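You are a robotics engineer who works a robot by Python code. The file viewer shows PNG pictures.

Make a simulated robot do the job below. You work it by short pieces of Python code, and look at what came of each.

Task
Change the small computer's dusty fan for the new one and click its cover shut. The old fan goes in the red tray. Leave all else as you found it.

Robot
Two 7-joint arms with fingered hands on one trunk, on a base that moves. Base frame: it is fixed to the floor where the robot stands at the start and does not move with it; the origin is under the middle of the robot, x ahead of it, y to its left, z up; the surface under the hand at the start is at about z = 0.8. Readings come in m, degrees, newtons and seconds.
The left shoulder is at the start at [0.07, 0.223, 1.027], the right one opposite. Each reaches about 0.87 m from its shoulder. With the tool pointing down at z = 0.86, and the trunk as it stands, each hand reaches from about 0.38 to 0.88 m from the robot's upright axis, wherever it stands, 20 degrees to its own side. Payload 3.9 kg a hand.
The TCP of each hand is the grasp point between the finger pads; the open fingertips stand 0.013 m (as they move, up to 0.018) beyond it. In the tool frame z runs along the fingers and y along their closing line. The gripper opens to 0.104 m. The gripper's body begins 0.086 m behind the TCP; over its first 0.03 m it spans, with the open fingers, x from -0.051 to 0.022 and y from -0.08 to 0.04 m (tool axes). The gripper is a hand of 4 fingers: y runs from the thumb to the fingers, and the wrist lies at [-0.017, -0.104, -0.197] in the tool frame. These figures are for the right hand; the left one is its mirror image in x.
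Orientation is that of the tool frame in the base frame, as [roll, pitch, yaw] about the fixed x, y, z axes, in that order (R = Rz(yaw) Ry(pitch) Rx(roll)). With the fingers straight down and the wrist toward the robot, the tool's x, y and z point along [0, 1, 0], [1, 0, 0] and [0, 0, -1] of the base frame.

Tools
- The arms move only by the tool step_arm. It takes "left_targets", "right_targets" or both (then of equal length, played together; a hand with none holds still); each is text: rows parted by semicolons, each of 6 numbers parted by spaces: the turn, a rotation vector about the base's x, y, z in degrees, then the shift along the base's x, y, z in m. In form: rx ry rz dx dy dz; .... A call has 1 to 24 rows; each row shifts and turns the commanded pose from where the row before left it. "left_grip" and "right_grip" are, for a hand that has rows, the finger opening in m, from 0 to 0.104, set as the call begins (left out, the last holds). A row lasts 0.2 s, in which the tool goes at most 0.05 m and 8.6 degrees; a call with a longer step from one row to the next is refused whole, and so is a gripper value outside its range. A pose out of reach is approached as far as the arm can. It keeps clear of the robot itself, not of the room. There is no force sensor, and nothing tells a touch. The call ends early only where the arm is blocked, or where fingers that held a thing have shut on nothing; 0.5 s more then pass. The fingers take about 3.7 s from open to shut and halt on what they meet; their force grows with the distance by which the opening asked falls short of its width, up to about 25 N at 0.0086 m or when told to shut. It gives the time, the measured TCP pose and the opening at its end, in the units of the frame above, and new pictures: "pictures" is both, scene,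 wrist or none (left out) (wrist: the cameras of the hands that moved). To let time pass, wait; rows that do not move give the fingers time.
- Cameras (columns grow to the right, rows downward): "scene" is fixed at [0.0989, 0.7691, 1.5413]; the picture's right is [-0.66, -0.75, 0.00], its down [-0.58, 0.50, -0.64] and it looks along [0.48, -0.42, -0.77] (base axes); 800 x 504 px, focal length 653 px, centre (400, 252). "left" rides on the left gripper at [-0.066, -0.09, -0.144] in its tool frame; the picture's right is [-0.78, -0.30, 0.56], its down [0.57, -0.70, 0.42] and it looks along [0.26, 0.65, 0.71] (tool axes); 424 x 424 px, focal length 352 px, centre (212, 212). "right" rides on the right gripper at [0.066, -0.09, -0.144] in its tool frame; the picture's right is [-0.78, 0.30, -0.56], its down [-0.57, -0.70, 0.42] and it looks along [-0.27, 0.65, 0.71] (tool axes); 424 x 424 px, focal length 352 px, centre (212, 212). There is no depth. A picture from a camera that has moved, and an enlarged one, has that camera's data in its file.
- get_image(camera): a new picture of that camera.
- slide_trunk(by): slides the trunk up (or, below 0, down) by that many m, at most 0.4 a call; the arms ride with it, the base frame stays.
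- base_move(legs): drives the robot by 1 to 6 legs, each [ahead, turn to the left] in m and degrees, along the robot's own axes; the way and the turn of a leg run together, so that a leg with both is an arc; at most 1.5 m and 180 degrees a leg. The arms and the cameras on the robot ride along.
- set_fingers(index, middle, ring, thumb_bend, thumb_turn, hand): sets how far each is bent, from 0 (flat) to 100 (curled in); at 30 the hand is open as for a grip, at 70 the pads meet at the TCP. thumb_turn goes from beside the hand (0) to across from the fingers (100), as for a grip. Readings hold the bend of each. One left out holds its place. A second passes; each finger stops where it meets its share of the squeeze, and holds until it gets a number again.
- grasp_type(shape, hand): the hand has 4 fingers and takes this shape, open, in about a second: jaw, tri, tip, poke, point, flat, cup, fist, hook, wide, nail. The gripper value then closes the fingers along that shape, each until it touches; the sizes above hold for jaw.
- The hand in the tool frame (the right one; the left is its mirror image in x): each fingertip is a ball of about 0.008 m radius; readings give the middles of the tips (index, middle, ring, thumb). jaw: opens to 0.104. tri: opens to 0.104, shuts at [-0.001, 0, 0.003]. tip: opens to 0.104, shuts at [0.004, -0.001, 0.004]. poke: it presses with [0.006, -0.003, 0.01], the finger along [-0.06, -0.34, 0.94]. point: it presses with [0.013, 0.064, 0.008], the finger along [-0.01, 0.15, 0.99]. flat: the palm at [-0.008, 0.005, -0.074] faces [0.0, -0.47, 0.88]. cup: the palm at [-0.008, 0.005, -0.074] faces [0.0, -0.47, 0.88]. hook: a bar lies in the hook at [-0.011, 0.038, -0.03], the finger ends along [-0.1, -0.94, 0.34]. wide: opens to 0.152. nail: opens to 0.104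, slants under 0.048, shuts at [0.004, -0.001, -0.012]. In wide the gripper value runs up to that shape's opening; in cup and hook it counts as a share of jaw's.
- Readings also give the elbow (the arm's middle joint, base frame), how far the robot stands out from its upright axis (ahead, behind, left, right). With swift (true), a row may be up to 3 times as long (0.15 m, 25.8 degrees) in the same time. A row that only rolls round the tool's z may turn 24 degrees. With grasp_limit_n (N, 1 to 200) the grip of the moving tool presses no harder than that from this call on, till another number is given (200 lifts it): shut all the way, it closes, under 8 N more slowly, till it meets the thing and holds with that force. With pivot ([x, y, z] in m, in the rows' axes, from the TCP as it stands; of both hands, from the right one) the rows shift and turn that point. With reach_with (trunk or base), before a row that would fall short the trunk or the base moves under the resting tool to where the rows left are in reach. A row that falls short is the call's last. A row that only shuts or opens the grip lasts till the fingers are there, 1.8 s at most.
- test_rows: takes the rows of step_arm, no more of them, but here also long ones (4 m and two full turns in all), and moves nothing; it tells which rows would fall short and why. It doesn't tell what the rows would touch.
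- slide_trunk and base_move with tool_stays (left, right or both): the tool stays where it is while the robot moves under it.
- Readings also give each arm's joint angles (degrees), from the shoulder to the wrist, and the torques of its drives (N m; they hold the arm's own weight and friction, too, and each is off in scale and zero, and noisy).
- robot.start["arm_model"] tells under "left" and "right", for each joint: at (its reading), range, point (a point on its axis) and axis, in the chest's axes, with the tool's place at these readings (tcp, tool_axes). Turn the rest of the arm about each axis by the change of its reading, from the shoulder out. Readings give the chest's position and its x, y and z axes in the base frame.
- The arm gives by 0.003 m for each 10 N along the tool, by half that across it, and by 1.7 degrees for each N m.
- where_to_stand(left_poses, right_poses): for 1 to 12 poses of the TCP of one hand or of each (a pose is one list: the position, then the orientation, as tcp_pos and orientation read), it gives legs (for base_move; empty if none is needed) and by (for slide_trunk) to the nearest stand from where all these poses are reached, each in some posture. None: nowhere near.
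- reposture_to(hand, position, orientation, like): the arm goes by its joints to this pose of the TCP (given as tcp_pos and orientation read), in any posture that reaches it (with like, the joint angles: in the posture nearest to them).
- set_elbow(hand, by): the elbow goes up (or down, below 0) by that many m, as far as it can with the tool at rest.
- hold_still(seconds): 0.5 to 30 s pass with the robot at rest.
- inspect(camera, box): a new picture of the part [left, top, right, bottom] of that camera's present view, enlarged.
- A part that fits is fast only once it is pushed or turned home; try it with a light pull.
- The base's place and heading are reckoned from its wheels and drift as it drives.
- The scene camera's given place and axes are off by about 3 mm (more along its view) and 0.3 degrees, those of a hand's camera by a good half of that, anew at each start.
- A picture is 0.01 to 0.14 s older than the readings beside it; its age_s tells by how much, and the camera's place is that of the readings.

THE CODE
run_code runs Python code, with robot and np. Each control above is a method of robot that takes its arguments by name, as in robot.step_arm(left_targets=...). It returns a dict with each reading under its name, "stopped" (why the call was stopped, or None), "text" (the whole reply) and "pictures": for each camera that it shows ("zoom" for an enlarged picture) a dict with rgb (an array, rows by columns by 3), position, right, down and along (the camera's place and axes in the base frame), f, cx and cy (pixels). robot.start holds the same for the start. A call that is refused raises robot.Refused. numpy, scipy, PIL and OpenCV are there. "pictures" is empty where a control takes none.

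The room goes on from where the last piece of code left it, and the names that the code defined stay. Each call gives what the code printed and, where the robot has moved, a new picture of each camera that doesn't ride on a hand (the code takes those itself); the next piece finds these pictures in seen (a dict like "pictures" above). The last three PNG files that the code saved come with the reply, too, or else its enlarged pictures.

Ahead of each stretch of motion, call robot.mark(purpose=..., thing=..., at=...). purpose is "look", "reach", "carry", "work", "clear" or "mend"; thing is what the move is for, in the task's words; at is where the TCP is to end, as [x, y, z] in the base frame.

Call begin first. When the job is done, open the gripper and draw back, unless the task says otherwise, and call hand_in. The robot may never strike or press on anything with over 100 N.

Request:
begin()

```text
The code runs in /workdir/runs/start0.
time_s: 0.0
left_tcp_pos: [0.3705, 0.4452, 0.9697]
left_orientation: [180.0, 0.0, 90.0]
left_gripper_width: 0.1037
left_shape: jaw
left_bend: [30.0, 30.0, 30.0, 30.0, 98.0]
left_fingertips: [[-0.0126, 0.0597, 0.0025], [0.011, 0.0596, 0.0039], [0.0342, 0.0601, 0.0008], [-0.0001, -0.0602, 0.0008]]
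left_joint angles: [-0.4, 50.9, 49.8, 137.8, 72.2, -115.1, 16.0]
left_joint torques: [4.8, 9.92, 3.58, 2.09, -0.53, 0.77, 0.16]
left_elbow: [0.0886, 0.4627, 0.8611]
right_tcp_pos: [0.5084, 0.0777, 1.0244]
right_orientation: [-180.0, -0.1, 89.9]
right_gripper_width: 0.1035
right_shape: jaw
right_bend: [30.0, 30.0, 30.0, 30.0, 98.0]
right_fingertips: [[0.0127, 0.0591, 0.0026], [-0.0111, 0.0596, 0.0032], [-0.0346, 0.0596, -0.0002], [0.0, -0.0594, 0.0006]]
right_joint angles: [105.5, 39.8, -63.6, 90.4, -104.9, 94.3, -108.5]
right_joint torques: [16.05, 6.2, 8.03, -2.43, -0.02, -0.27, -0.09]
right_elbow: [0.3515, -0.2739, 1.1607]
trunk travel left (down, up): [-0.48, 0.46]
robot x, y, heading: [-0.0005, 0.0016, 0.0]
stands out: [0.586, 0.235, 0.534, 0.337]
chest position: [0.0003, -0.0003, 1.0274]
chest axes: [[1.0, 0.0, -0.0001], [0.0, 1.0, -0.0002], [0.0001, 0.0002, 1.0]]
at 0 s; pictures: scene
```

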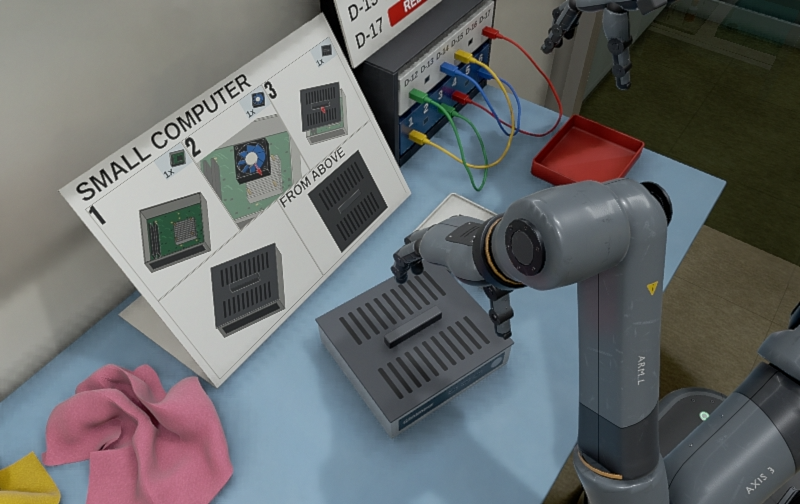

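```python
from PIL import Image
import json
def save(p,name,scale=1):
    im=Image.fromarray(np.asarray(p['rgb']).astype('uint8'))
    if scale!=1: im=im.resize((int(im.width*scale),int(im.height*scale)),Image.LANCZOS)
    im.save(name)
print(robot.start.keys())
print(robot.start['arm_model'])
r=robot.inspect(camera='scene',box=[50,0,420,390]); p=r['pictures']['zoom']; save(p,'a.png'); print({k:v for k,v in p.items() if k!='rgb'}, p['rgb'].shape)
r=robot.get_image(camera='left'); save(r['pictures']['left'],'b.png',2);print({k:v for k,v in r['pictures']['left'].items() if k!='rgb'})
L0=r['pictures']['left']
r=robot.get_image(camera='right'); save(r['pictures']['right'],'c.png',2);print({k:v for k,v in r['pictures']['right'].items() if k!='rgb'})
R0=r['pictures']['right']
```

```text
dict_keys(['stopped', 'text', 'time_s', 'left_tcp_pos', 'left_orientation', 'left_gripper_width', 'left_shape', 'left_bend', 'left_fingertips', 'left_joint angles', 'left_joint torques', 'left_elbow', 'right_tcp_pos', 'right_orientation', 'right_gripper_width', 'right_shape', 'right_bend', 'right_fingertips', 'right_joint angles', 'right_joint torques', 'right_elbow', 'trunk travel left (down, up)', 'robot x, y, heading', 'stands out', 'chest position', 'chest axes', 'pictures', 'arm_model'])
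{'left': {'at': [-0.39, 50.91, 49.76, 137.77, 72.18, -115.06, 16.03], 'range': [[-66.0, 170.0], [-23.0, 147.0], [-147.0, 147.0], [2.0, 144.0], [-164.0, 164.0], [-115.0, 115.0], [-172.0, 172.0]], 'point': [[0.0699, 0.1534, 0.0001], [0.0697, 0.2229, 0.0001], [0.0692, 0.2902, -0.0546], [0.0874, 0.4617, -0.1647], [0.1496, 0.4606, -0.0702], [0.2653, 0.4617, 0.1398], [0.2984, 0.4617, 0.0959]], 'axis': [[0.0, -0.9553, -0.2957], [1.0, 0.002, -0.0064], [0.0056, -0.7762, 0.6304], [0.761, -0.4057, -0.5063], [-0.4402, 0.2504, -0.8623], [-0.2209, -0.961, -0.1663], [-0.602, 0.0002, 0.7985]], 'slides': [False, False, False, False, False, False, False], 'tcp': [0.3697, 0.4449, -0.0567], 'tool_axes': [[0.0004, 1.0, 0.0], [1.0, -0.0004, 0.0002], [0.0002, 0.0, -1.0]]}, 'right': {'at': [105.5, 39.76, -63.63, 90.36, -104.88, 94.3, -108.47], 'range': [[-66.0, 170.0], [-23.0, 147.0], [-147.0, 147.0], [2.0, 144.0], [-164.0, 164.0], [-115.0, 115.0], [-172.0, 172.0]], 'point': [[0.0699, -0.1537, 0.0001], [0.0896, -0.2155, 0.0249], [0.1668, -0.241, 0.0552], [0.3533, -0.2724, 0.1334], [0.4024, -0.1778, 0.1712], [0.4038, 0.0609, 0.194], [0.4369, 0.0609, 0.1501]], 'axis': [[0.0, -0.9554, 0.2954], [0.2674, -0.2846, -0.9206], [0.8898, -0.2938, 0.3493], [-0.4038, -0.1503, 0.9024], [0.2071, 0.9458, 0.2502], [-0.7575, 0.3169, -0.5708], [0.6019, 0.0002, -0.7986]], 'slides': [False, False, False, False, False, False, False], 'tcp': [0.5082, 0.0778, -0.0025], 'tool_axes': [[-0.0001, 1.0, 0.0002], [1.0, 0.0001, 0.0001], [0.0001, 0.0002, -1.0]]}}
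{'position': array([0.0989, 0.7691, 1.5413]), 'right': array([-0.6586, -0.7525,  0.    ]), 'down': array([-0.5768,  0.5048, -0.6423]), 'along': array([ 0.4833, -0.423 , -0.7665]), 'f': 844.1, 'cx': 516.9, 'cy': 325.7, 'age_s': 0.049} (504, 800, 3)
{'position': array([0.2802, 0.379 , 1.1133]), 'right': array([-0.2971, -0.7757, -0.5568]), 'down': array([-0.7008,  0.5732, -0.4245]), 'along': array([ 0.6485,  0.2642, -0.7139]), 'f': 352.5, 'cx': 212.0, 'cy': 212.0, 'age_s': 0.044}
{'position': array([0.4179, 0.1437, 1.1688]), 'right': array([ 0.2966, -0.7753,  0.5576]), 'down': array([-0.7014, -0.5731, -0.4239]), 'along': array([ 0.6482, -0.2654, -0.7138]), 'f': 352.5, 'cx': 212.0, 'cy': 212.0, 'age_s': 0.051}
at 0 s; pictures: a.png, b.png, c.png
```

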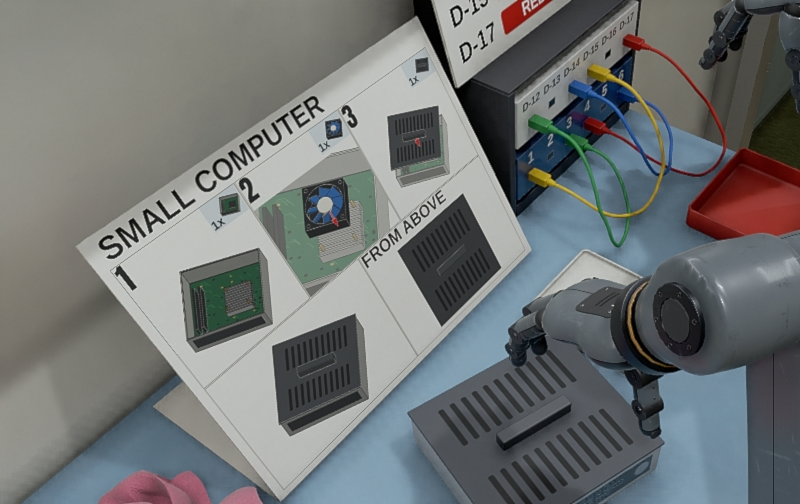

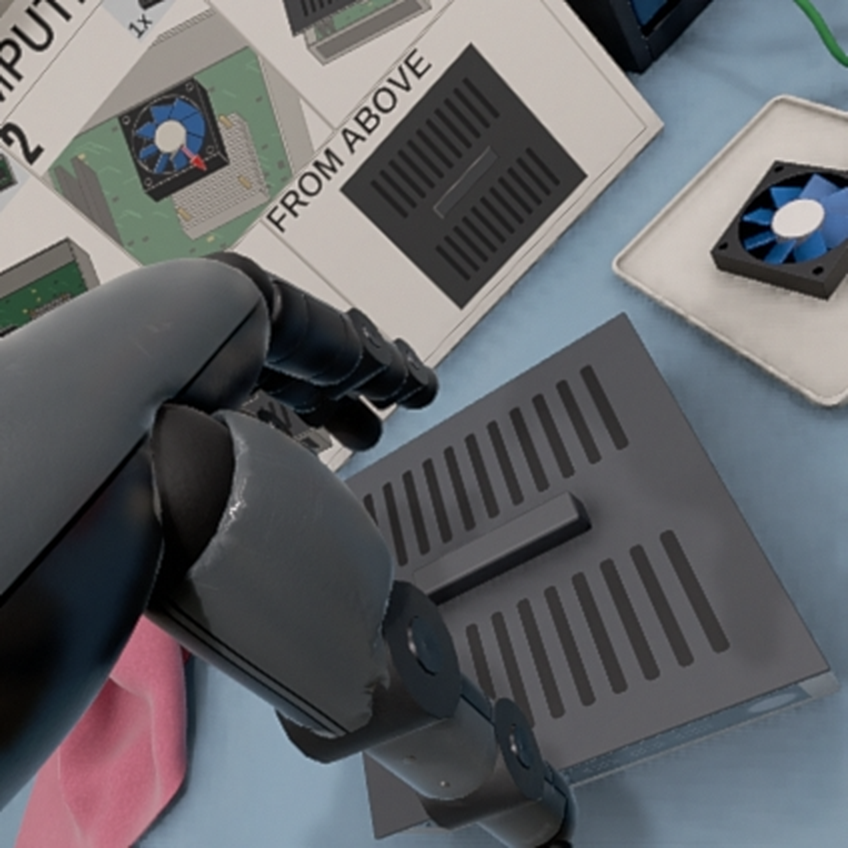

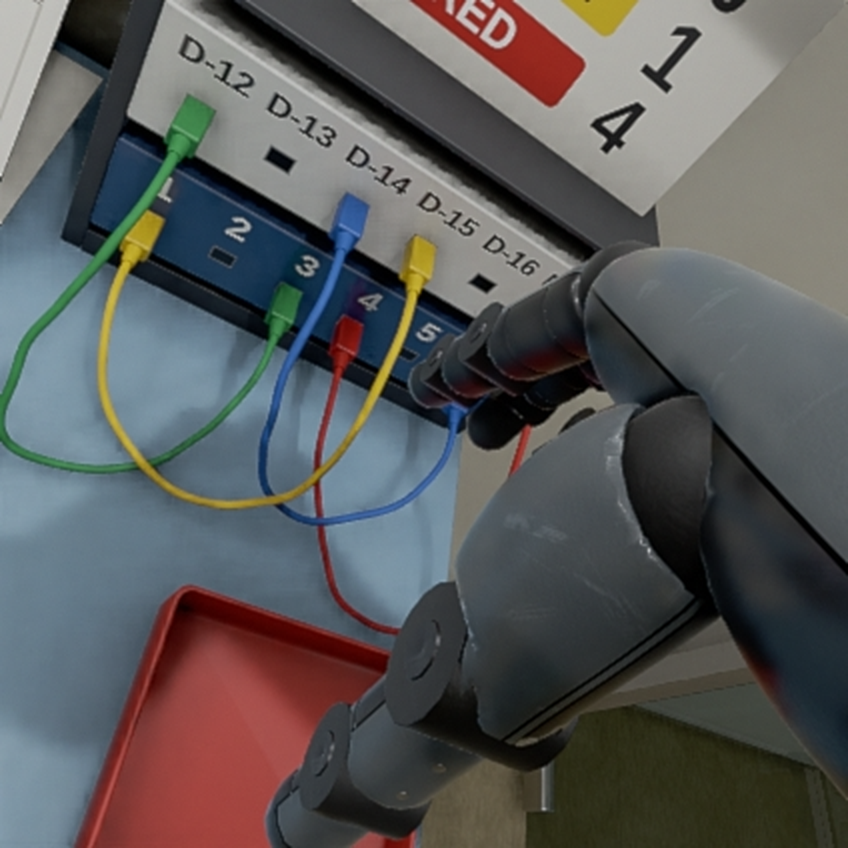

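```python
def zoom(cam,box,name):
    r=robot.inspect(camera=cam,box=box); p=r['pictures']['zoom']; save(p,name); return p
z1=zoom('scene',[180,110,330,230],'a.png')
z2=zoom('left',[20,10,160,150],'b.png')
z3=zoom('scene',[290,250,540,450],'c.png')
S0=robot.get_image(camera='scene')['pictures']['scene']
for z in (z1,z2,z3): print(z['rgb'].shape,z['f'],z['cx'],z['cy'])
```

```text
(504, 800, 3) 2743.4 1009.0 596.4
(424, 424, 3) 1067.4 581.5 611.8
(504, 800, 3) 1646.1 362.2 5.0
at 0 s; pictures: a.png, b.png, c.png
```

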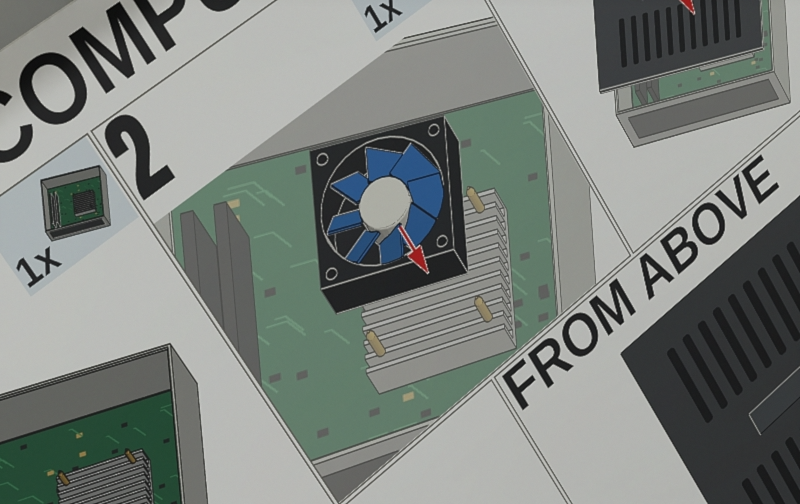

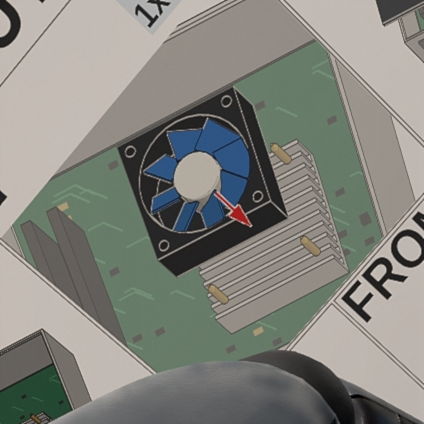

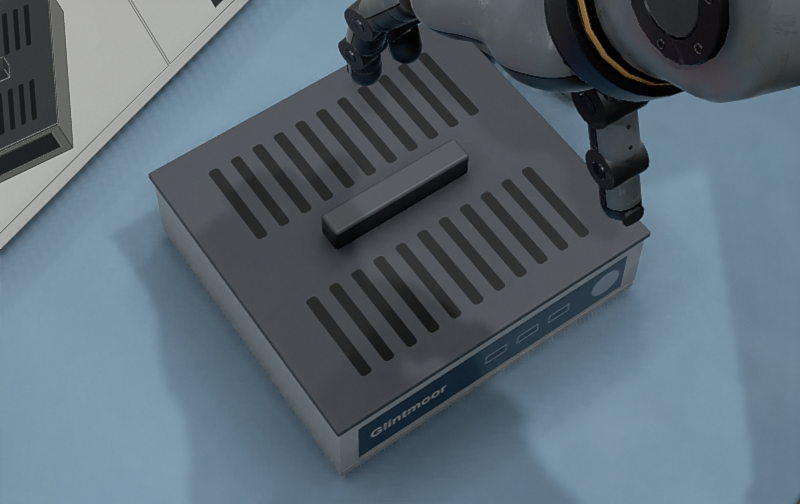

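```python
def ray(p,u,v):
    d=np.array(p['along'])+np.array(p['right'])*(u-p['cx'])/p['f']+np.array(p['down'])*(v-p['cy'])/p['f']
    return np.array(p['position'],float),d/np.linalg.norm(d)
def onz(p,u,v,z):
    o,d=ray(p,u,v); return o+d*(z-o[2])/d[2]
def tri(*obs):
    A=np.zeros((3,3));b=np.zeros(3);rs=[]
    for p,u,v in obs:
        o,d=ray(p,u,v);M=np.eye(3)-np.outer(d,d);A+=M;b+=M@o;rs.append((o,M))
    x=np.linalg.solve(A,b)
    return x,[float(np.linalg.norm(M@(x-o))) for o,M in rs]
def proj(p,X):
    d=np.array(X)-np.array(p['position']);z=d@np.array(p['along'])
    return np.array([p['cx']+p['f']*(d@np.array(p['right']))/z,p['cy']+p['f']*(d@np.array(p['down']))/z]).T
np.set_printoptions(precision=4,suppress=True)
z4=zoom('left',[180,140,424,384],'a.png'); save(z4,'a.png',2)
z5=zoom('left',[304,40,424,160],'b.png'); save(z5,'b.png',2)
z6=zoom('scene',[130,180,230,280],'c.png')
print(tri((z3,649,233),(L0,832/2,670/2)))
print(tri((z3,338,436),(L0,376/2,838/2)))
print(tri((z3,457,140),(L0,573/2,491/2)))
```

```text
(array([0.3299, 0.3822, 0.8577]), [0.00035250986005132696, 0.0003525098600511769])
(array([0.3518, 0.5629, 0.8525]), [0.0008571970324419107, 0.0008571970324419699])
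(array([0.4241, 0.4219, 0.8718]), [0.00011275105029639046, 0.00011275105029645554])
at 0 s; pictures: a.png, b.png, c.png
```

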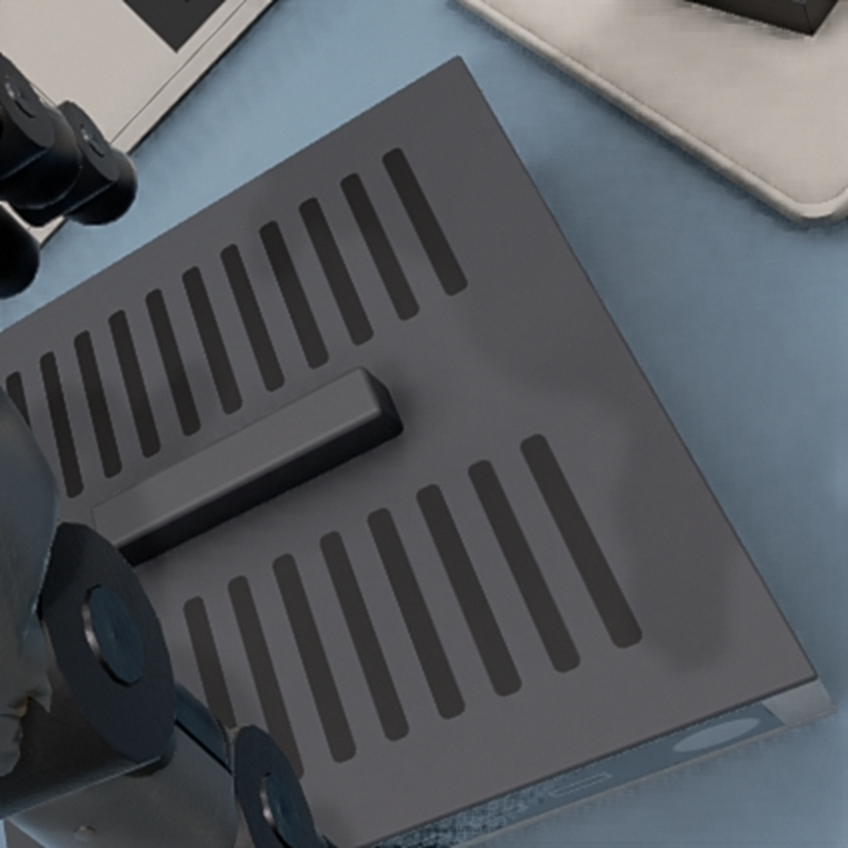

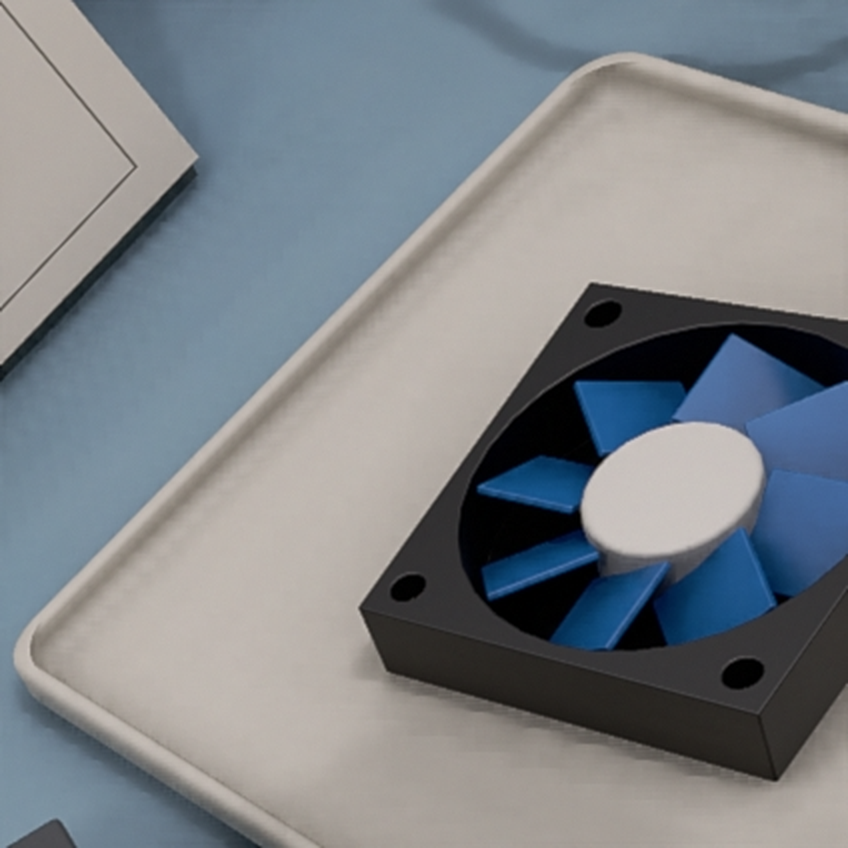

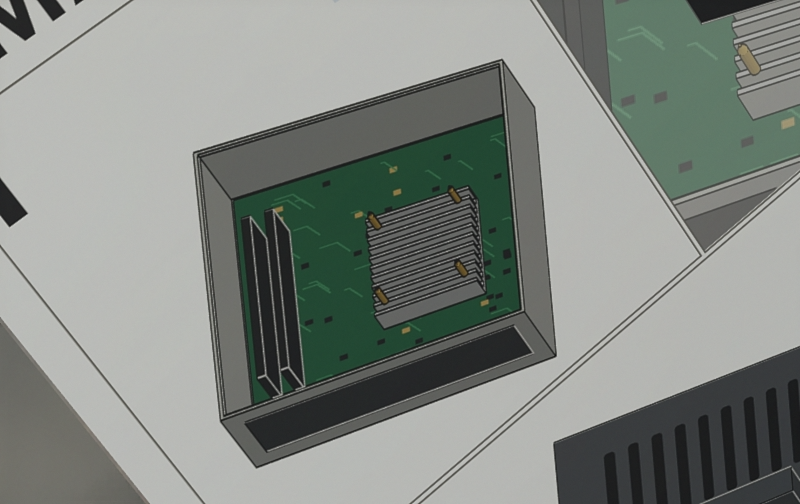

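```python
for z in (0.853,0.857):
    print('z',z)
    cs=[onz(z3,*uv,z) for uv in [(149,175),(338,435),(650,233)]]
    print('scene',cs, np.linalg.norm(cs[0]-cs[1]),np.linalg.norm(cs[2]-cs[1]))
    cl=[onz(L0,376/2,838/2,z),onz(z4,817/2,676/2,z),onz(z4,460/2,55/2,z)]
    print('left',cl, np.linalg.norm(cl[0]-cl[1]),np.linalg.norm(cl[2]-cl[1]))
# slot ends
print('slots',tri((z3,583,232),(z4,628/2,636/2)),tri((z3,529,172),(z4,534/2,445/2)),tri((z3,472,111),(z4,454/2,286/2)))
# handle
for z in (0.868,0.872):
    print([onz(z3,*uv,z) for uv in [(322,217),(334,235),(469,157),(456,139)]])
    print([onz(z4,uv[0]/2,uv[1]/2,z) for uv in [(91,508),(383,410),(364,366)]])
print('handle base',onz(z3,337,250,.856),onz(z3,468,173,.856),onz(z4,404/2,431/2,.856))
# case bottom corner
print(tri((z3,632,286),(z4,833/2,710/2)))
print(onz(z3,341,474,.8),onz(z3,632,286,.8))
# fan
for z in (.815,.82,.825):
    f=[onz(z5,u/2,v/2,z) for u,v in [(591,283),(360,607),(760,714)]]
    h=[onz(z5,u/2,v/2,z) for u,v in [(602,314),(407,587),(742,673)]]
    print(z,f,np.linalg.norm(f[0]-f[1]),np.linalg.norm(f[2]-f[1]),np.linalg.norm(h[0]-h[1]),np.linalg.norm(h[2]-h[1]))
# trays
print([onz(S0,*uv,.82) for uv in [(575,115),(645,143),(531,163),(600,200)]])
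print([onz(L0,u/2,v/2,.808) for u,v in [(612,266),(783,95),(830,405)]])
print('table',[onz(S0,*uv,.8) for uv in [(726,181),(545,500),(520,100),(0,405),(218,387),(411,194),(232,470),(200,378)]])
```

```text
z 0.853
scene [array([0.5196, 0.5431, 0.853 ]), array([0.3511, 0.5628, 0.853 ]), array([0.3308, 0.3792, 0.853 ])] 0.16964789932423713 0.18472304622059058
left [array([0.3526, 0.5629, 0.853 ]), array([0.3317, 0.3826, 0.853 ]), array([0.4987, 0.3635, 0.853 ])] 0.18144926321088028 0.16813996656555316
z 0.857
scene [array([0.5171, 0.5445, 0.857 ]), array([0.3496, 0.564 , 0.857 ]), array([0.3295, 0.3814, 0.857 ])] 0.16866200422428512 0.18364954311891638
left [array([0.3514, 0.5601, 0.857 ]), array([0.3309, 0.3826, 0.857 ]), array([0.4953, 0.3637, 0.857 ])] 0.17866095336515014 0.16555617914234058
slots (array([0.3509, 0.4065, 0.859 ]), [0.00031873653847632095, 0.0003187365384762338]) (array([0.3928, 0.4018, 0.8597]), [0.00047703823221806525, 0.0004770382322181531]) (array([0.4378, 0.3973, 0.8593]), [0.0006039651752622591, 0.0006039651752621416])
[array([0.4359, 0.4998, 0.868 ]), array([0.4244, 0.5021, 0.868 ]), array([0.4147, 0.4224, 0.868 ]), array([0.4269, 0.4198, 0.868 ])]
[array([0.4365, 0.5018, 0.868 ]), array([0.4151, 0.4248, 0.868 ]), array([0.4273, 0.4237, 0.868 ])]
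[array([0.4339, 0.5014, 0.872 ]), array([0.4225, 0.5037, 0.872 ]), array([0.4128, 0.4245, 0.872 ]), array([0.4249, 0.4219, 0.872 ])]
[array([0.4339, 0.4998, 0.872 ]), array([0.4129, 0.4241, 0.872 ]), array([0.4249, 0.423 , 0.872 ])]
handle base [0.4229 0.5017 0.856 ] [0.4136 0.4233 0.856 ] [0.4143 0.4252 0.856 ]
(array([0.3321, 0.3843, 0.8081]), [0.001528724373806986, 0.0015287243738069747])
[0.3545 0.5587 0.8   ] [0.3332 0.3798 0.8   ]
0.815 [array([0.5535, 0.2583, 0.815 ]), array([0.5297, 0.311 , 0.815 ]), array([0.4766, 0.2872, 0.815 ])] 0.05793684407716078 0.05817054103084693 0.048398432775302834 0.04854498882398695
0.82 [array([0.549 , 0.2603, 0.82  ]), array([0.5255, 0.3122, 0.82  ]), array([0.4733, 0.2887, 0.82  ])] 0.05696572701250841 0.05719550681980356 0.04758719521621298 0.04773129474379947
0.825 [array([0.5444, 0.2623, 0.825 ]), array([0.5213, 0.3133, 0.825 ]), array([0.47  , 0.2903, 0.825 ])] 0.055994609947856044 0.05622047260876023 0.04677595765712303 0.04691760066361191
[array([ 0.5873, -0.0649,  0.82  ]), array([ 0.4627, -0.0946,  0.82  ]), array([0.5555, 0.0864, 0.82  ]), array([0.4292, 0.0698, 0.82  ])]
[array([0.5692, 0.3507, 0.808 ]), array([0.595 , 0.2269, 0.808 ]), array([0.4283, 0.3199, 0.808 ])]
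table [array([ 0.3301, -0.139 ,  0.8   ]), array([0.1856, 0.4768, 0.8   ]), array([ 0.6954, -0.0463,  0.8   ]), array([0.7064, 0.8953, 0.8   ]), array([0.5503, 0.6792, 0.8   ]), array([0.6458, 0.267 , 0.8   ]), array([0.4467, 0.723 , 0.8   ]), array([0.5765, 0.6898, 0.8   ])]
at 0 s; pictures: none, as the robot has not moved
```

```python
import cv2
def topdown(p,z,x0,x1,y0,y1,res,grid=None):
    xs=np.arange(x1,x0,-res); ys=np.arange(y1,y0,-res)
    X,Y=np.meshgrid(xs,ys,indexing='ij')
    P=np.stack([X,Y,np.full_like(X,z)],-1).reshape(-1,3)
    uv=proj(p,P).reshape(len(xs),len(ys),2).astype('float32')-0.5
    im=cv2.remap(np.asarray(p['rgb']).astype('uint8'),uv[...,0],uv[...,1],cv2.INTER_CUBIC)
    im=np.ascontiguousarray(im)
    if grid:
        for x in np.arange(np.ceil(x0/grid)*grid,x1,grid):
            r=int(round((x1-x)/res)); cv2.line(im,(0,r),(im.shape[1],r),(255,255,0),1); cv2.putText(im,'%.2f'%x,(2,r-2),0,0.4,(255,255,0))
        for y in np.arange(np.ceil(y0/grid)*grid,y1,grid):
            c=int(round((y1-y)/res)); cv2.line(im,(c,0),(c,im.shape[0]),(255,255,0),1); cv2.putText(im,'%.2f'%y,(c+2,12),0,0.4,(255,255,0))
    return im
Image.fromarray(topdown(S0,.8,0.05,.8,-.2,1.0,.001,.1)).save('a.png')
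Image.fromarray(topdown(L0,.8,0.05,.8,-.2,1.0,.001,.1)).save('b.png')
Image.fromarray(topdown(R0,.8,0.05,.8,-.2,1.0,.001,.1)).save('c.png')
print(robot.where_to_stand(right_poses=[[0.42,0.44,0.83,180,0,83.5],[0.42,0.44,0.92,180,0,83.5],[0.51,0.275,0.81,180,0,114],[0.5,0.0,0.83,180,0,90]],left_poses=[[0.424,0.462,0.865,180,0,83.5],[0.3,0.72,0.92,180,0,100]])['text'])
print(robot.where_to_stand(left_poses=[[0.42,0.44,0.83,180,0,83.5],[0.42,0.44,0.92,180,0,83.5],[0.51,0.275,0.81,180,0,114],[0.5,0.0,0.83,180,0,70],[0.424,0.462,0.865,180,0,83.5],[0.3,0.69,0.82,180,0,90]])['text'])
```

```text
legs: [[0.0, -90.0], [-0.15, 0.0], [0.0, 105.0]]
by: 0.0
legs: []
by: 0.1
at 0 s; pictures: scene, a.png, b.png, c.png
```

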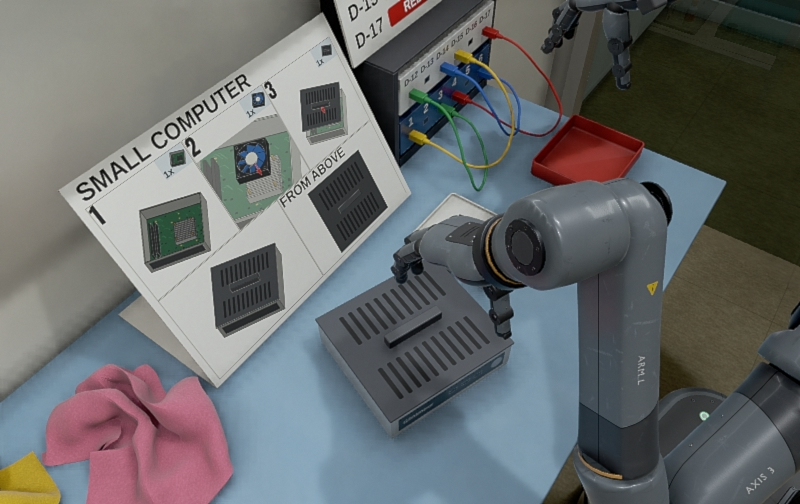

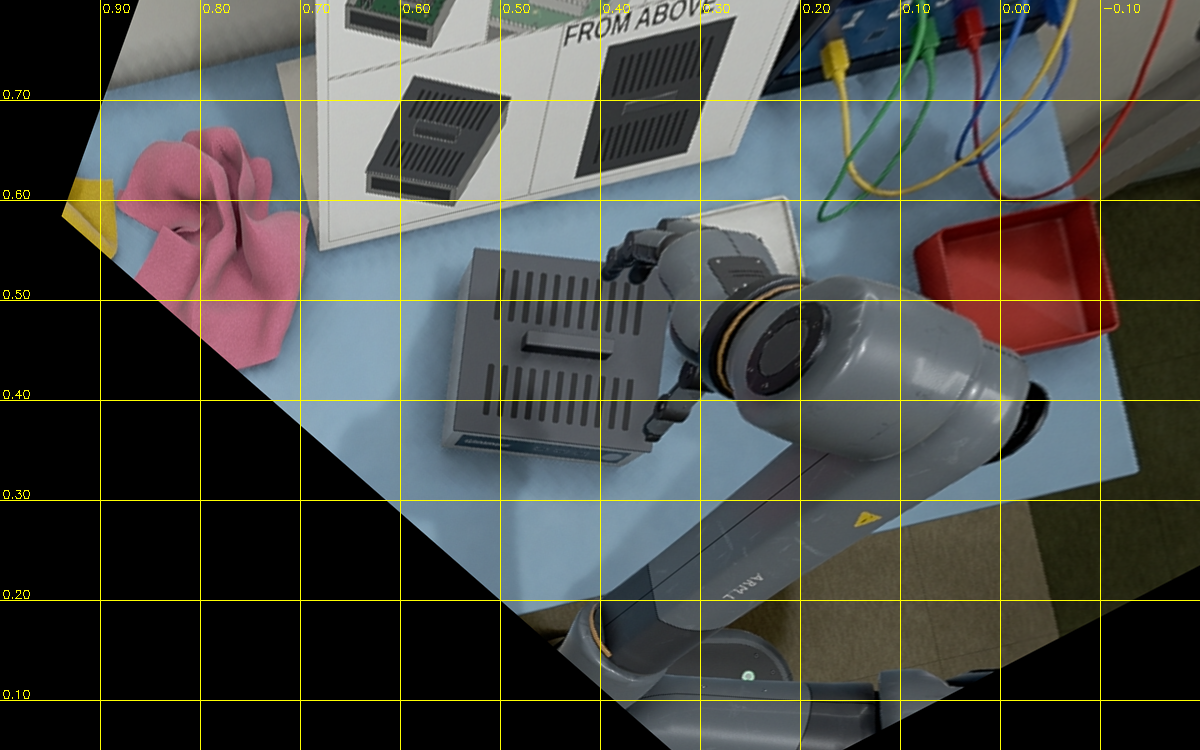

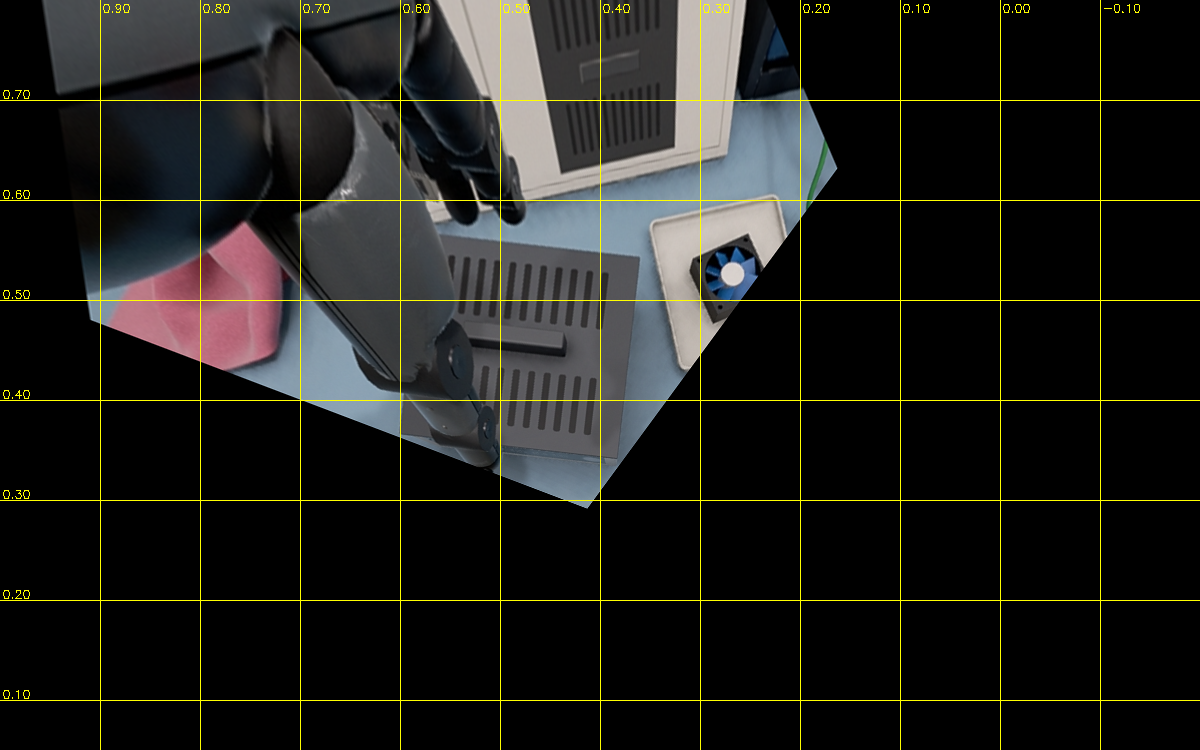

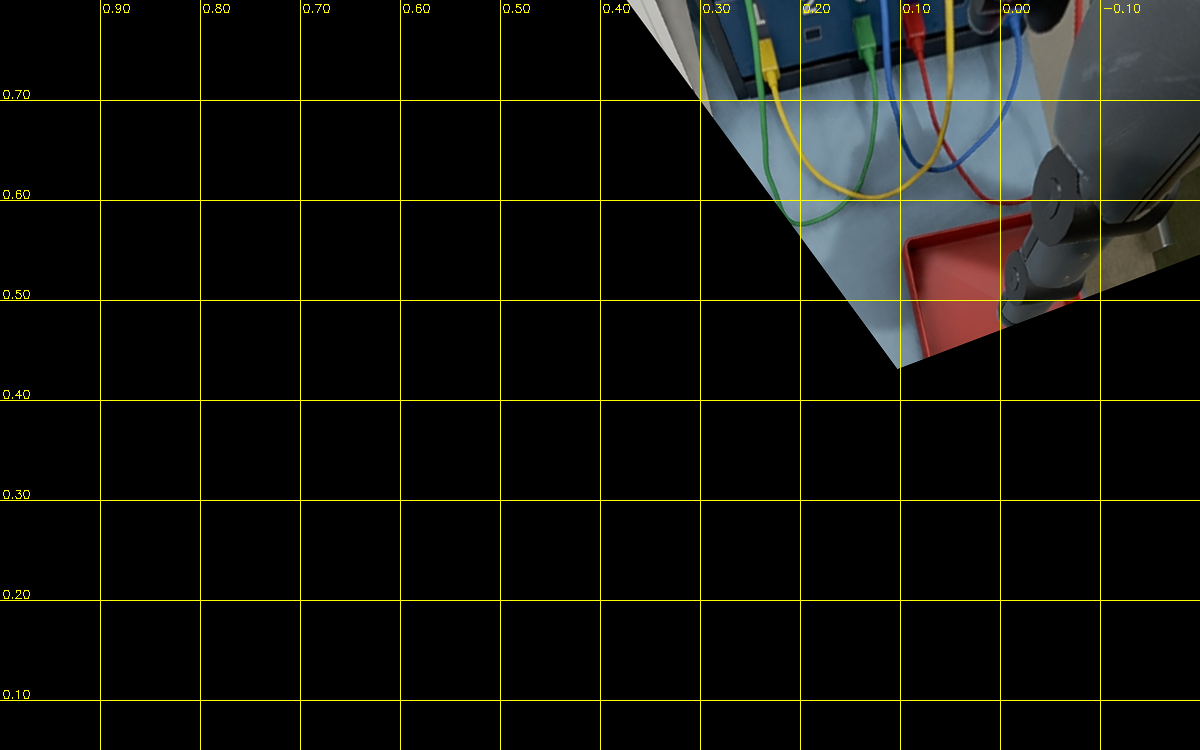

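```python
from scipy.spatial.transform import Rotation as Rot, Slerp
base=[[0.42,0.44,0.83,180,0,83.5],[0.42,0.44,0.92,180,0,83.5],[0.51,0.275,0.81,180,0,114],[0.51,0.275,0.90,180,0,114],[0.5,0.0,0.82,180,0,70],[0.5,0.0,0.9,180,0,70],[0.424,0.462,0.865,180,0,83.5]]
for extra in ([[0.336,0.253,0.82,180,0,103],[0.336,0.253,0.90,180,0,103]],[[0.35,0.2,0.82,180,0,103],[0.35,0.2,0.90,180,0,103]],[[0.3,0.69,0.82,180,0,90],[0.3,0.69,0.9,180,0,90]],[[0.5,0.0,0.82,180,0,100],[0.5,0.0,0.9,180,0,100]]):
    print(extra[0],robot.where_to_stand(left_poses=base+extra)['text'])
AM=robot.start['arm_model']
def fk(side,q):
    m=AM[side];R=np.eye(3);t=np.zeros(3);pts=[]
    for i in range(7):
        a=np.array(m['axis'][i]);p=np.array(m['point'][i])
        pts.append(R@p+t)
        Ri=Rot.from_rotvec(a/np.linalg.norm(a)*np.radians(q[i]-m['at'][i])).as_matrix()
        t=R@(p-Ri@p)+t;R=R@Ri
    return R@np.array(m['tcp'])+t,R@np.array(m['tool_axes']).T,np.array(pts)
for e in (2,30,60,90,120,137,144):
    q=list(AM['left']['at']);q[3]=e;P=fk('left',q)[2];print(e,np.linalg.norm(P[5]-P[1]))
print(robot.test_rows(left_targets="0 0 -6.5 0.054 0.017 -0.06; 0 0 0 0 0 -0.042; 0 0 0 0 0 0.05; 0 0 10 -0.12 0.23 0; 0 0 0 0 0 -0.1")['text'])
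```

```text
[0.336, 0.253, 0.82, 180, 0, 103] legs: [[0.0, -45.0], [-0.1061, 0.0], [0.0, 45.0]]
by: 0.0
[0.35, 0.2, 0.82, 180, 0, 103] legs: [[0.0, -45.0], [-0.1061, 0.0], [0.0, 45.0]]
by: 0.0
[0.3, 0.69, 0.82, 180, 0, 90] legs: []
by: 0.1
[0.5, 0.0, 0.82, 180, 0, 100] legs: []
by: 0.1
2 0.6349110826285507
30 0.6408930563250709
60 0.6055232816133527
90 0.5294265454541393
120 0.4180761544854125
137 0.3424224724518313
144 0.30922883089996234
every row is in reach
left fingertips at the last pose, as now bent (base frame): [[0.363, 0.684, 0.815], [0.363, 0.707, 0.814], [0.362, 0.731, 0.818], [0.244, 0.688, 0.817]]
at 0 s; pictures: scene
```

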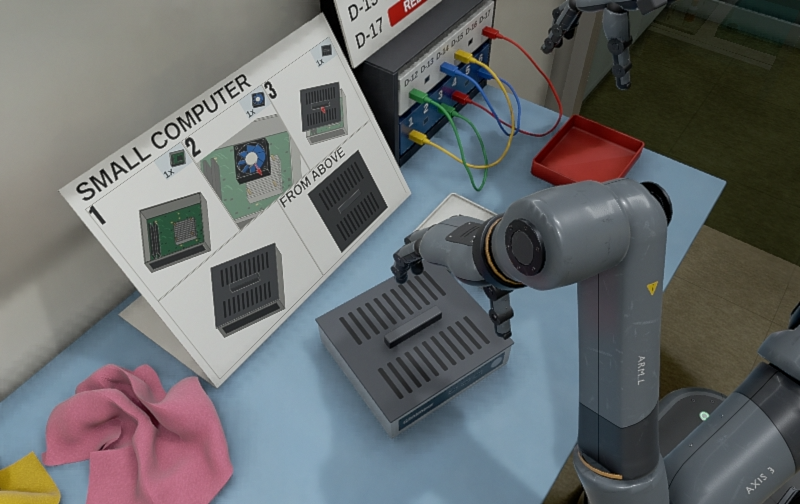

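```python
from scipy.optimize import least_squares
def Rdown(yaw): return Rot.from_euler('xyz',[180,0,yaw],degrees=True).as_matrix()
def ik_all(side,P,R,h,q0=None):
    m=AM[side];rg=np.array(m['range']);out=[]
    q=np.array(m['at'],float) if q0 is None else np.array(q0,float)
    ch=np.array([0,0,1.0274+h])
    for ez in np.arange(-0.28,0.2,0.04):
        def f(q):
            t,Rr,pts=fk(side,q)
            return np.r_[(t+ch-P)*10,Rot.from_matrix(Rr@R.T).as_rotvec(),(pts[3][2]-ez)*10]
        s=least_squares(f,np.clip(q,rg[:,0]+.1,rg[:,1]-.1),bounds=(rg[:,0],rg[:,1]))
        if s.cost<1e-7:
            out.append((s.x,fk(side,s.x)[2][3]+ch,np.min(np.minimum(s.x-rg[:,0],rg[:,1]-s.x))))
    return out
poses={'handle':([.424,.462,.87],83.5),'handle up':([.424,.462,.93],120),'fan':([.42,.44,.835],83.5),'fan up':([.42,.44,.9],83.5),'new':([.51,.275,.82],114),'new up':([.51,.275,.9],114),'red':([.5,0.02,.82],70),'red up':([.5,0.02,.9],70),'park':([.3,.7,.825],115)}
for h in (0.1,0.2,0.28):
    print('h',h)
    for k,(P,y) in poses.items():
        o=ik_all('left',np.array(P),Rdown(y),h)
        if not o: print(' ',k,'none');continue
        b=max(o,key=lambda a:a[2])
        print(' ',k,'elbow z %.2f..%.2f'%(o[0][1][2],o[-1][1][2]),'best',b[0].round(0),b[1].round(2),round(b[2]))
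```

```text
h 0.1
  handle elbow z 0.89..1.29 best [-44.  73.  31. 128.  70. -50.  12.] [-0.03  0.5   1.09] 16
  handle up elbow z 0.89..1.29 best [  -5.   32.   24.  135.   23. -103.   28.] [0.07 0.39 0.89] 9
  fan elbow z 0.85..1.25 best [ -4.  12.  31. 128.  33. -96. -21.] [0.07 0.3  0.85] 16
  fan up elbow z 0.89..1.29 best [-54.  78.  41. 132.  72. -48.  18.] [-0.03  0.5   1.13] 12
  new elbow z 0.85..1.21 best [  2.  15. -11. 123.  -8. -92.  37.] [0.11 0.29 0.85] 21
  new up elbow z 0.89..1.29 best [  11.   45.  -17.  132.   18. -101.   60.] [0.15 0.42 0.93] 12
  red elbow z 0.85..1.25 best [ 11.   6. -35. 118.  -2. -88.  21.] [0.15 0.23 0.85] 26
  red up elbow z 0.89..1.21 best [ 33.  31. -44. 127.  23. -94.  46.] [0.25 0.34 0.93] 17
  park elbow z 0.89..1.25 best [-23.  38.  50. 102.  52. -74. -10.] [-0.02  0.41  0.93] 41
h 0.2
  handle elbow z 0.95..1.39 best [ -8.  12.  30. 119.  34. -85. -27.] [0.05 0.3  0.95] 25
  handle up elbow z 0.95..1.39 best [ -8.  13.  21. 128.   7. -89.  15.] [0.05 0.3  0.95] 16
  fan elbow z 0.95..1.27 best [-26. 102. -26. 112.   0.  -7.  90.] [0.07 0.51 1.27] 32
  fan up elbow z 0.95..1.27 best [ -8.  12.  28. 126.  33. -89. -22.] [0.05 0.3  0.95] 18
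  new elbow z 0.95..1.27 best [ -5.  17. -16. 112. -10. -75.  44.] [0.07 0.3  0.95] 32
  new up elbow z 0.95..1.31 best [ -0.  16. -12. 121.  -8. -88.  39.] [0.1  0.3  0.95] 23
  red elbow z 0.95..1.31 best [  8.  14. -42. 108.  -1. -71.  28.] [0.13 0.27 0.95] 36
  red up elbow z 0.95..1.31 best [ 10.   9. -37. 116.  -1. -84.  23.] [0.15 0.25 0.95] 28
  park elbow z 0.99..1.23 best [-15.  28.  48.  92.  43. -68. -21.] [0.01 0.38 0.99] 47
h 0.28
  handle elbow z 1.03..1.39 best [-24.  84. -21. 110.  38. -17.  39.] [0.04 0.51 1.27] 34
  handle up elbow z 1.03..1.43 best [-14.  11.  17. 121.   5. -74.  17.] [0.02 0.28 1.03] 23
  fan elbow z 1.03..1.27 best [-10.  86. -45. 102.  -4.  -8.  84.] [0.07 0.51 1.27] 42
  fan up elbow z 1.03..1.43 best [-29.  92. -19. 115.  25. -15.  58.] [0.04 0.51 1.31] 29
  new elbow z 1.03..1.31 best [ -0.  37. -34. 102.  -5. -63.  70.] [0.09 0.39 1.07] 42
  new up elbow z 1.03..1.35 best [ -5.  17. -16. 112. -10. -75.  44.] [0.07 0.3  1.03] 32
  red elbow z 1.03..1.31 best [ 20.  30. -62.  98.   2. -55.  54.] [0.19 0.34 1.07] 46
  red up elbow z 1.03..1.39 best [  8.  14. -42. 108.  -1. -71.  28.] [0.13 0.27 1.03] 36
  park elbow z 1.07..1.31 best [-15.  28.  42.  81.  46. -55. -25.] [0.01 0.38 1.07] 51
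at 0 s; pictures: none, as the robot has not moved
```

```python
def show(r,side='left'):
    print('t',r['time_s'],'stopped',r['stopped'])
    for k in ('tcp_pos','orientation','gripper_width','bend','fingertips','joint angles','joint torques','elbow'):
        print('  ',k,r.get(side+'_'+k))
robot.mark(purpose='reach',thing="small computer's cover",at=[0.424,0.462,0.872])
r=robot.slide_trunk(by=0.22,tool_stays='left'); print(r['text'])
r=robot.grasp_type(shape='tri',hand='left'); show(r)
last=r
```

```text
time_s: 3.7
left_tcp_pos: [0.3698, 0.4449, 0.9683]
left_orientation: [180.0, 0.0, 90.0]
left_gripper_width: 0.1037
left_shape: jaw
left_bend: [30.0, 30.0, 30.0, 30.0, 98.0]
left_fingertips: [[-0.0126, 0.0597, 0.0025], [0.011, 0.0596, 0.0039], [0.0342, 0.0601, 0.0008], [-0.0001, -0.0602, 0.0008]]
left_joint angles: [-24.1, 25.9, 30.0, 138.2, 44.1, -84.8, -3.7]
left_joint torques: [2.57, 6.72, 3.95, 7.43, -0.46, 0.67, 0.21]
left_elbow: [-0.0303, 0.3591, 1.0065]
right_tcp_pos: [0.5084, 0.078, 1.2434]
right_orientation: [-180.0, -0.1, 89.9]
right_gripper_width: 0.1035
right_shape: jaw
right_bend: [30.0, 30.0, 30.0, 30.0, 98.0]
right_fingertips: [[0.0127, 0.0591, 0.0026], [-0.0111, 0.0596, 0.0032], [-0.0355, 0.0607, 0.0001], [0.0, -0.0594, 0.0006]]
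right_joint angles: [105.4, 39.7, -63.6, 90.3, -105.0, 94.3, -108.5]
right_joint torques: [15.74, 5.44, 8.27, -3.02, 0.05, -0.12, -0.16]
right_elbow: [0.3556, -0.2735, 1.3789]
trunk travel left (down, up): [-0.7, 0.24]
robot x, y, heading: [-0.0005, 0.0016, 0.0]
stands out: [0.586, 0.235, 0.498, 0.337]
chest position: [0.0001, 0.0004, 1.2463]
chest axes: [[1.0, 0.0, -0.0001], [0.0, 1.0, -0.0001], [0.0001, 0.0001, 1.0]]
t 4.6 stopped None
   tcp_pos [0.3701, 0.446, 0.9692]
   orientation [180.0, 0.0, 90.0]
   gripper_width 0.1038
   bend [30.0, 30.0, 92.0, 30.0, 98.0]
   fingertips [[-0.0126, 0.0597, 0.0025], [0.011, 0.0596, 0.0039], [0.0308, -0.0073, -0.048], [-0.0001, -0.0602, 0.0008]]
   joint angles [-24.1, 26.0, 30.1, 138.3, 44.1, -84.9, -3.7]
   joint torques [2.31, 6.69, 3.9, 6.93, -0.53, 0.75, 0.19]
   elbow [-0.0303, 0.3591, 1.0065]
at 5 s; pictures: scene
```

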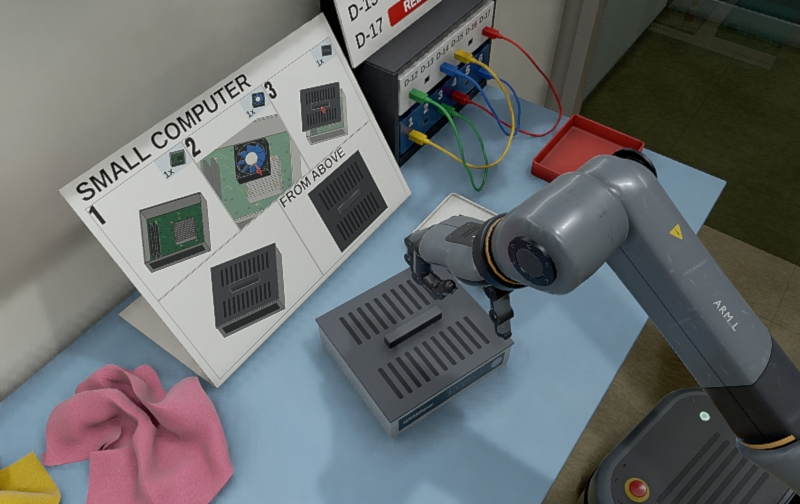

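```python
cmd={'p':np.array([0.3703,0.4455,0.9695]),'R':Rdown(90)}
def pose(r,side='left'):
    return np.array(r[side+'_tcp_pos']),Rot.from_euler('xyz',r[side+'_orientation'],degrees=True).as_matrix()
def mkrows(wps,p=None,R=None):
    p=cmd['p'].copy() if p is None else p; R=cmd['R'].copy() if R is None else R; rows=[]
    for w in wps:
        P=np.array(w[0],float); Rn=R if w[1] is None else (Rdown(w[1]) if np.isscalar(w[1]) else w[1]); st=w[2] if len(w)>2 else 0.035
        rv=Rot.from_matrix(Rn@R.T).as_rotvec(degrees=True)
        n=max(1,int(np.ceil(np.linalg.norm(P-p)/st-1e-6)),int(np.ceil(np.linalg.norm(rv)/8.0)))
        for i in range(n): rows.append(np.r_[rv/n,(P-p)/n])
        p,R=P,Rn
    return rows,p,R
def txt(rows): return '; '.join(' '.join('%.5f'%v for v in r) for r in rows)
log=[]
def go(wps,grip=None,pics='none',pad=0,**kw):
    global last
    rows,p,R=mkrows(wps); rows+= [np.zeros(6)]*pad
    if grip is not None: kw['left_grip']=grip
    r=robot.step_arm(left_targets=txt(rows),pictures=pics,**kw)
    cmd['p'],cmd['R']=p,R; last=r; log.append((p.copy(),r))
    show(r); print('   cmd',p,'err mm',((np.array(r['left_tcp_pos'])-p)*1000).round(1))
    if r['stopped']: print(r['text'])
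    return r
def test(wps): print(robot.test_rows(left_targets=txt(mkrows(wps)[0]))['text'])
r=go([([0.41,0.458,0.935],85,0.02),([0.4243,0.462,0.897],83.5,0.012)],grip=0.036,pad=3)
L1=robot.get_image(camera='left')['pictures']['left']; save(L1,'a.png',2)
z7=zoom('scene',[340,260,500,380],'b.png')
```

```text
t 6.8 stopped None
   tcp_pos [0.4254, 0.4615, 0.8965]
   orientation [-179.6, 0.1, 83.2]
   gripper_width 0.0362
   bend [57.0, 56.0, 95.0, 56.0, 100.0]
   fingertips [[-0.0089, 0.0257, 0.0044], [0.0113, 0.0254, 0.0045], [0.0298, -0.0065, -0.0538], [0.0005, -0.0259, 0.0028]]
   joint angles [-17.4, 28.7, 22.7, 121.0, 44.5, -75.3, -13.6]
   joint torques [3.98, 6.9, 4.29, 8.0, -0.57, 0.79, 0.16]
   elbow [0.0027, 0.3716, 1.0037]
   cmd [0.4243 0.462  0.897 ] err mm [ 1.1 -0.5 -0.5]
at 7 s; pictures: scene, a.png, b.png
```

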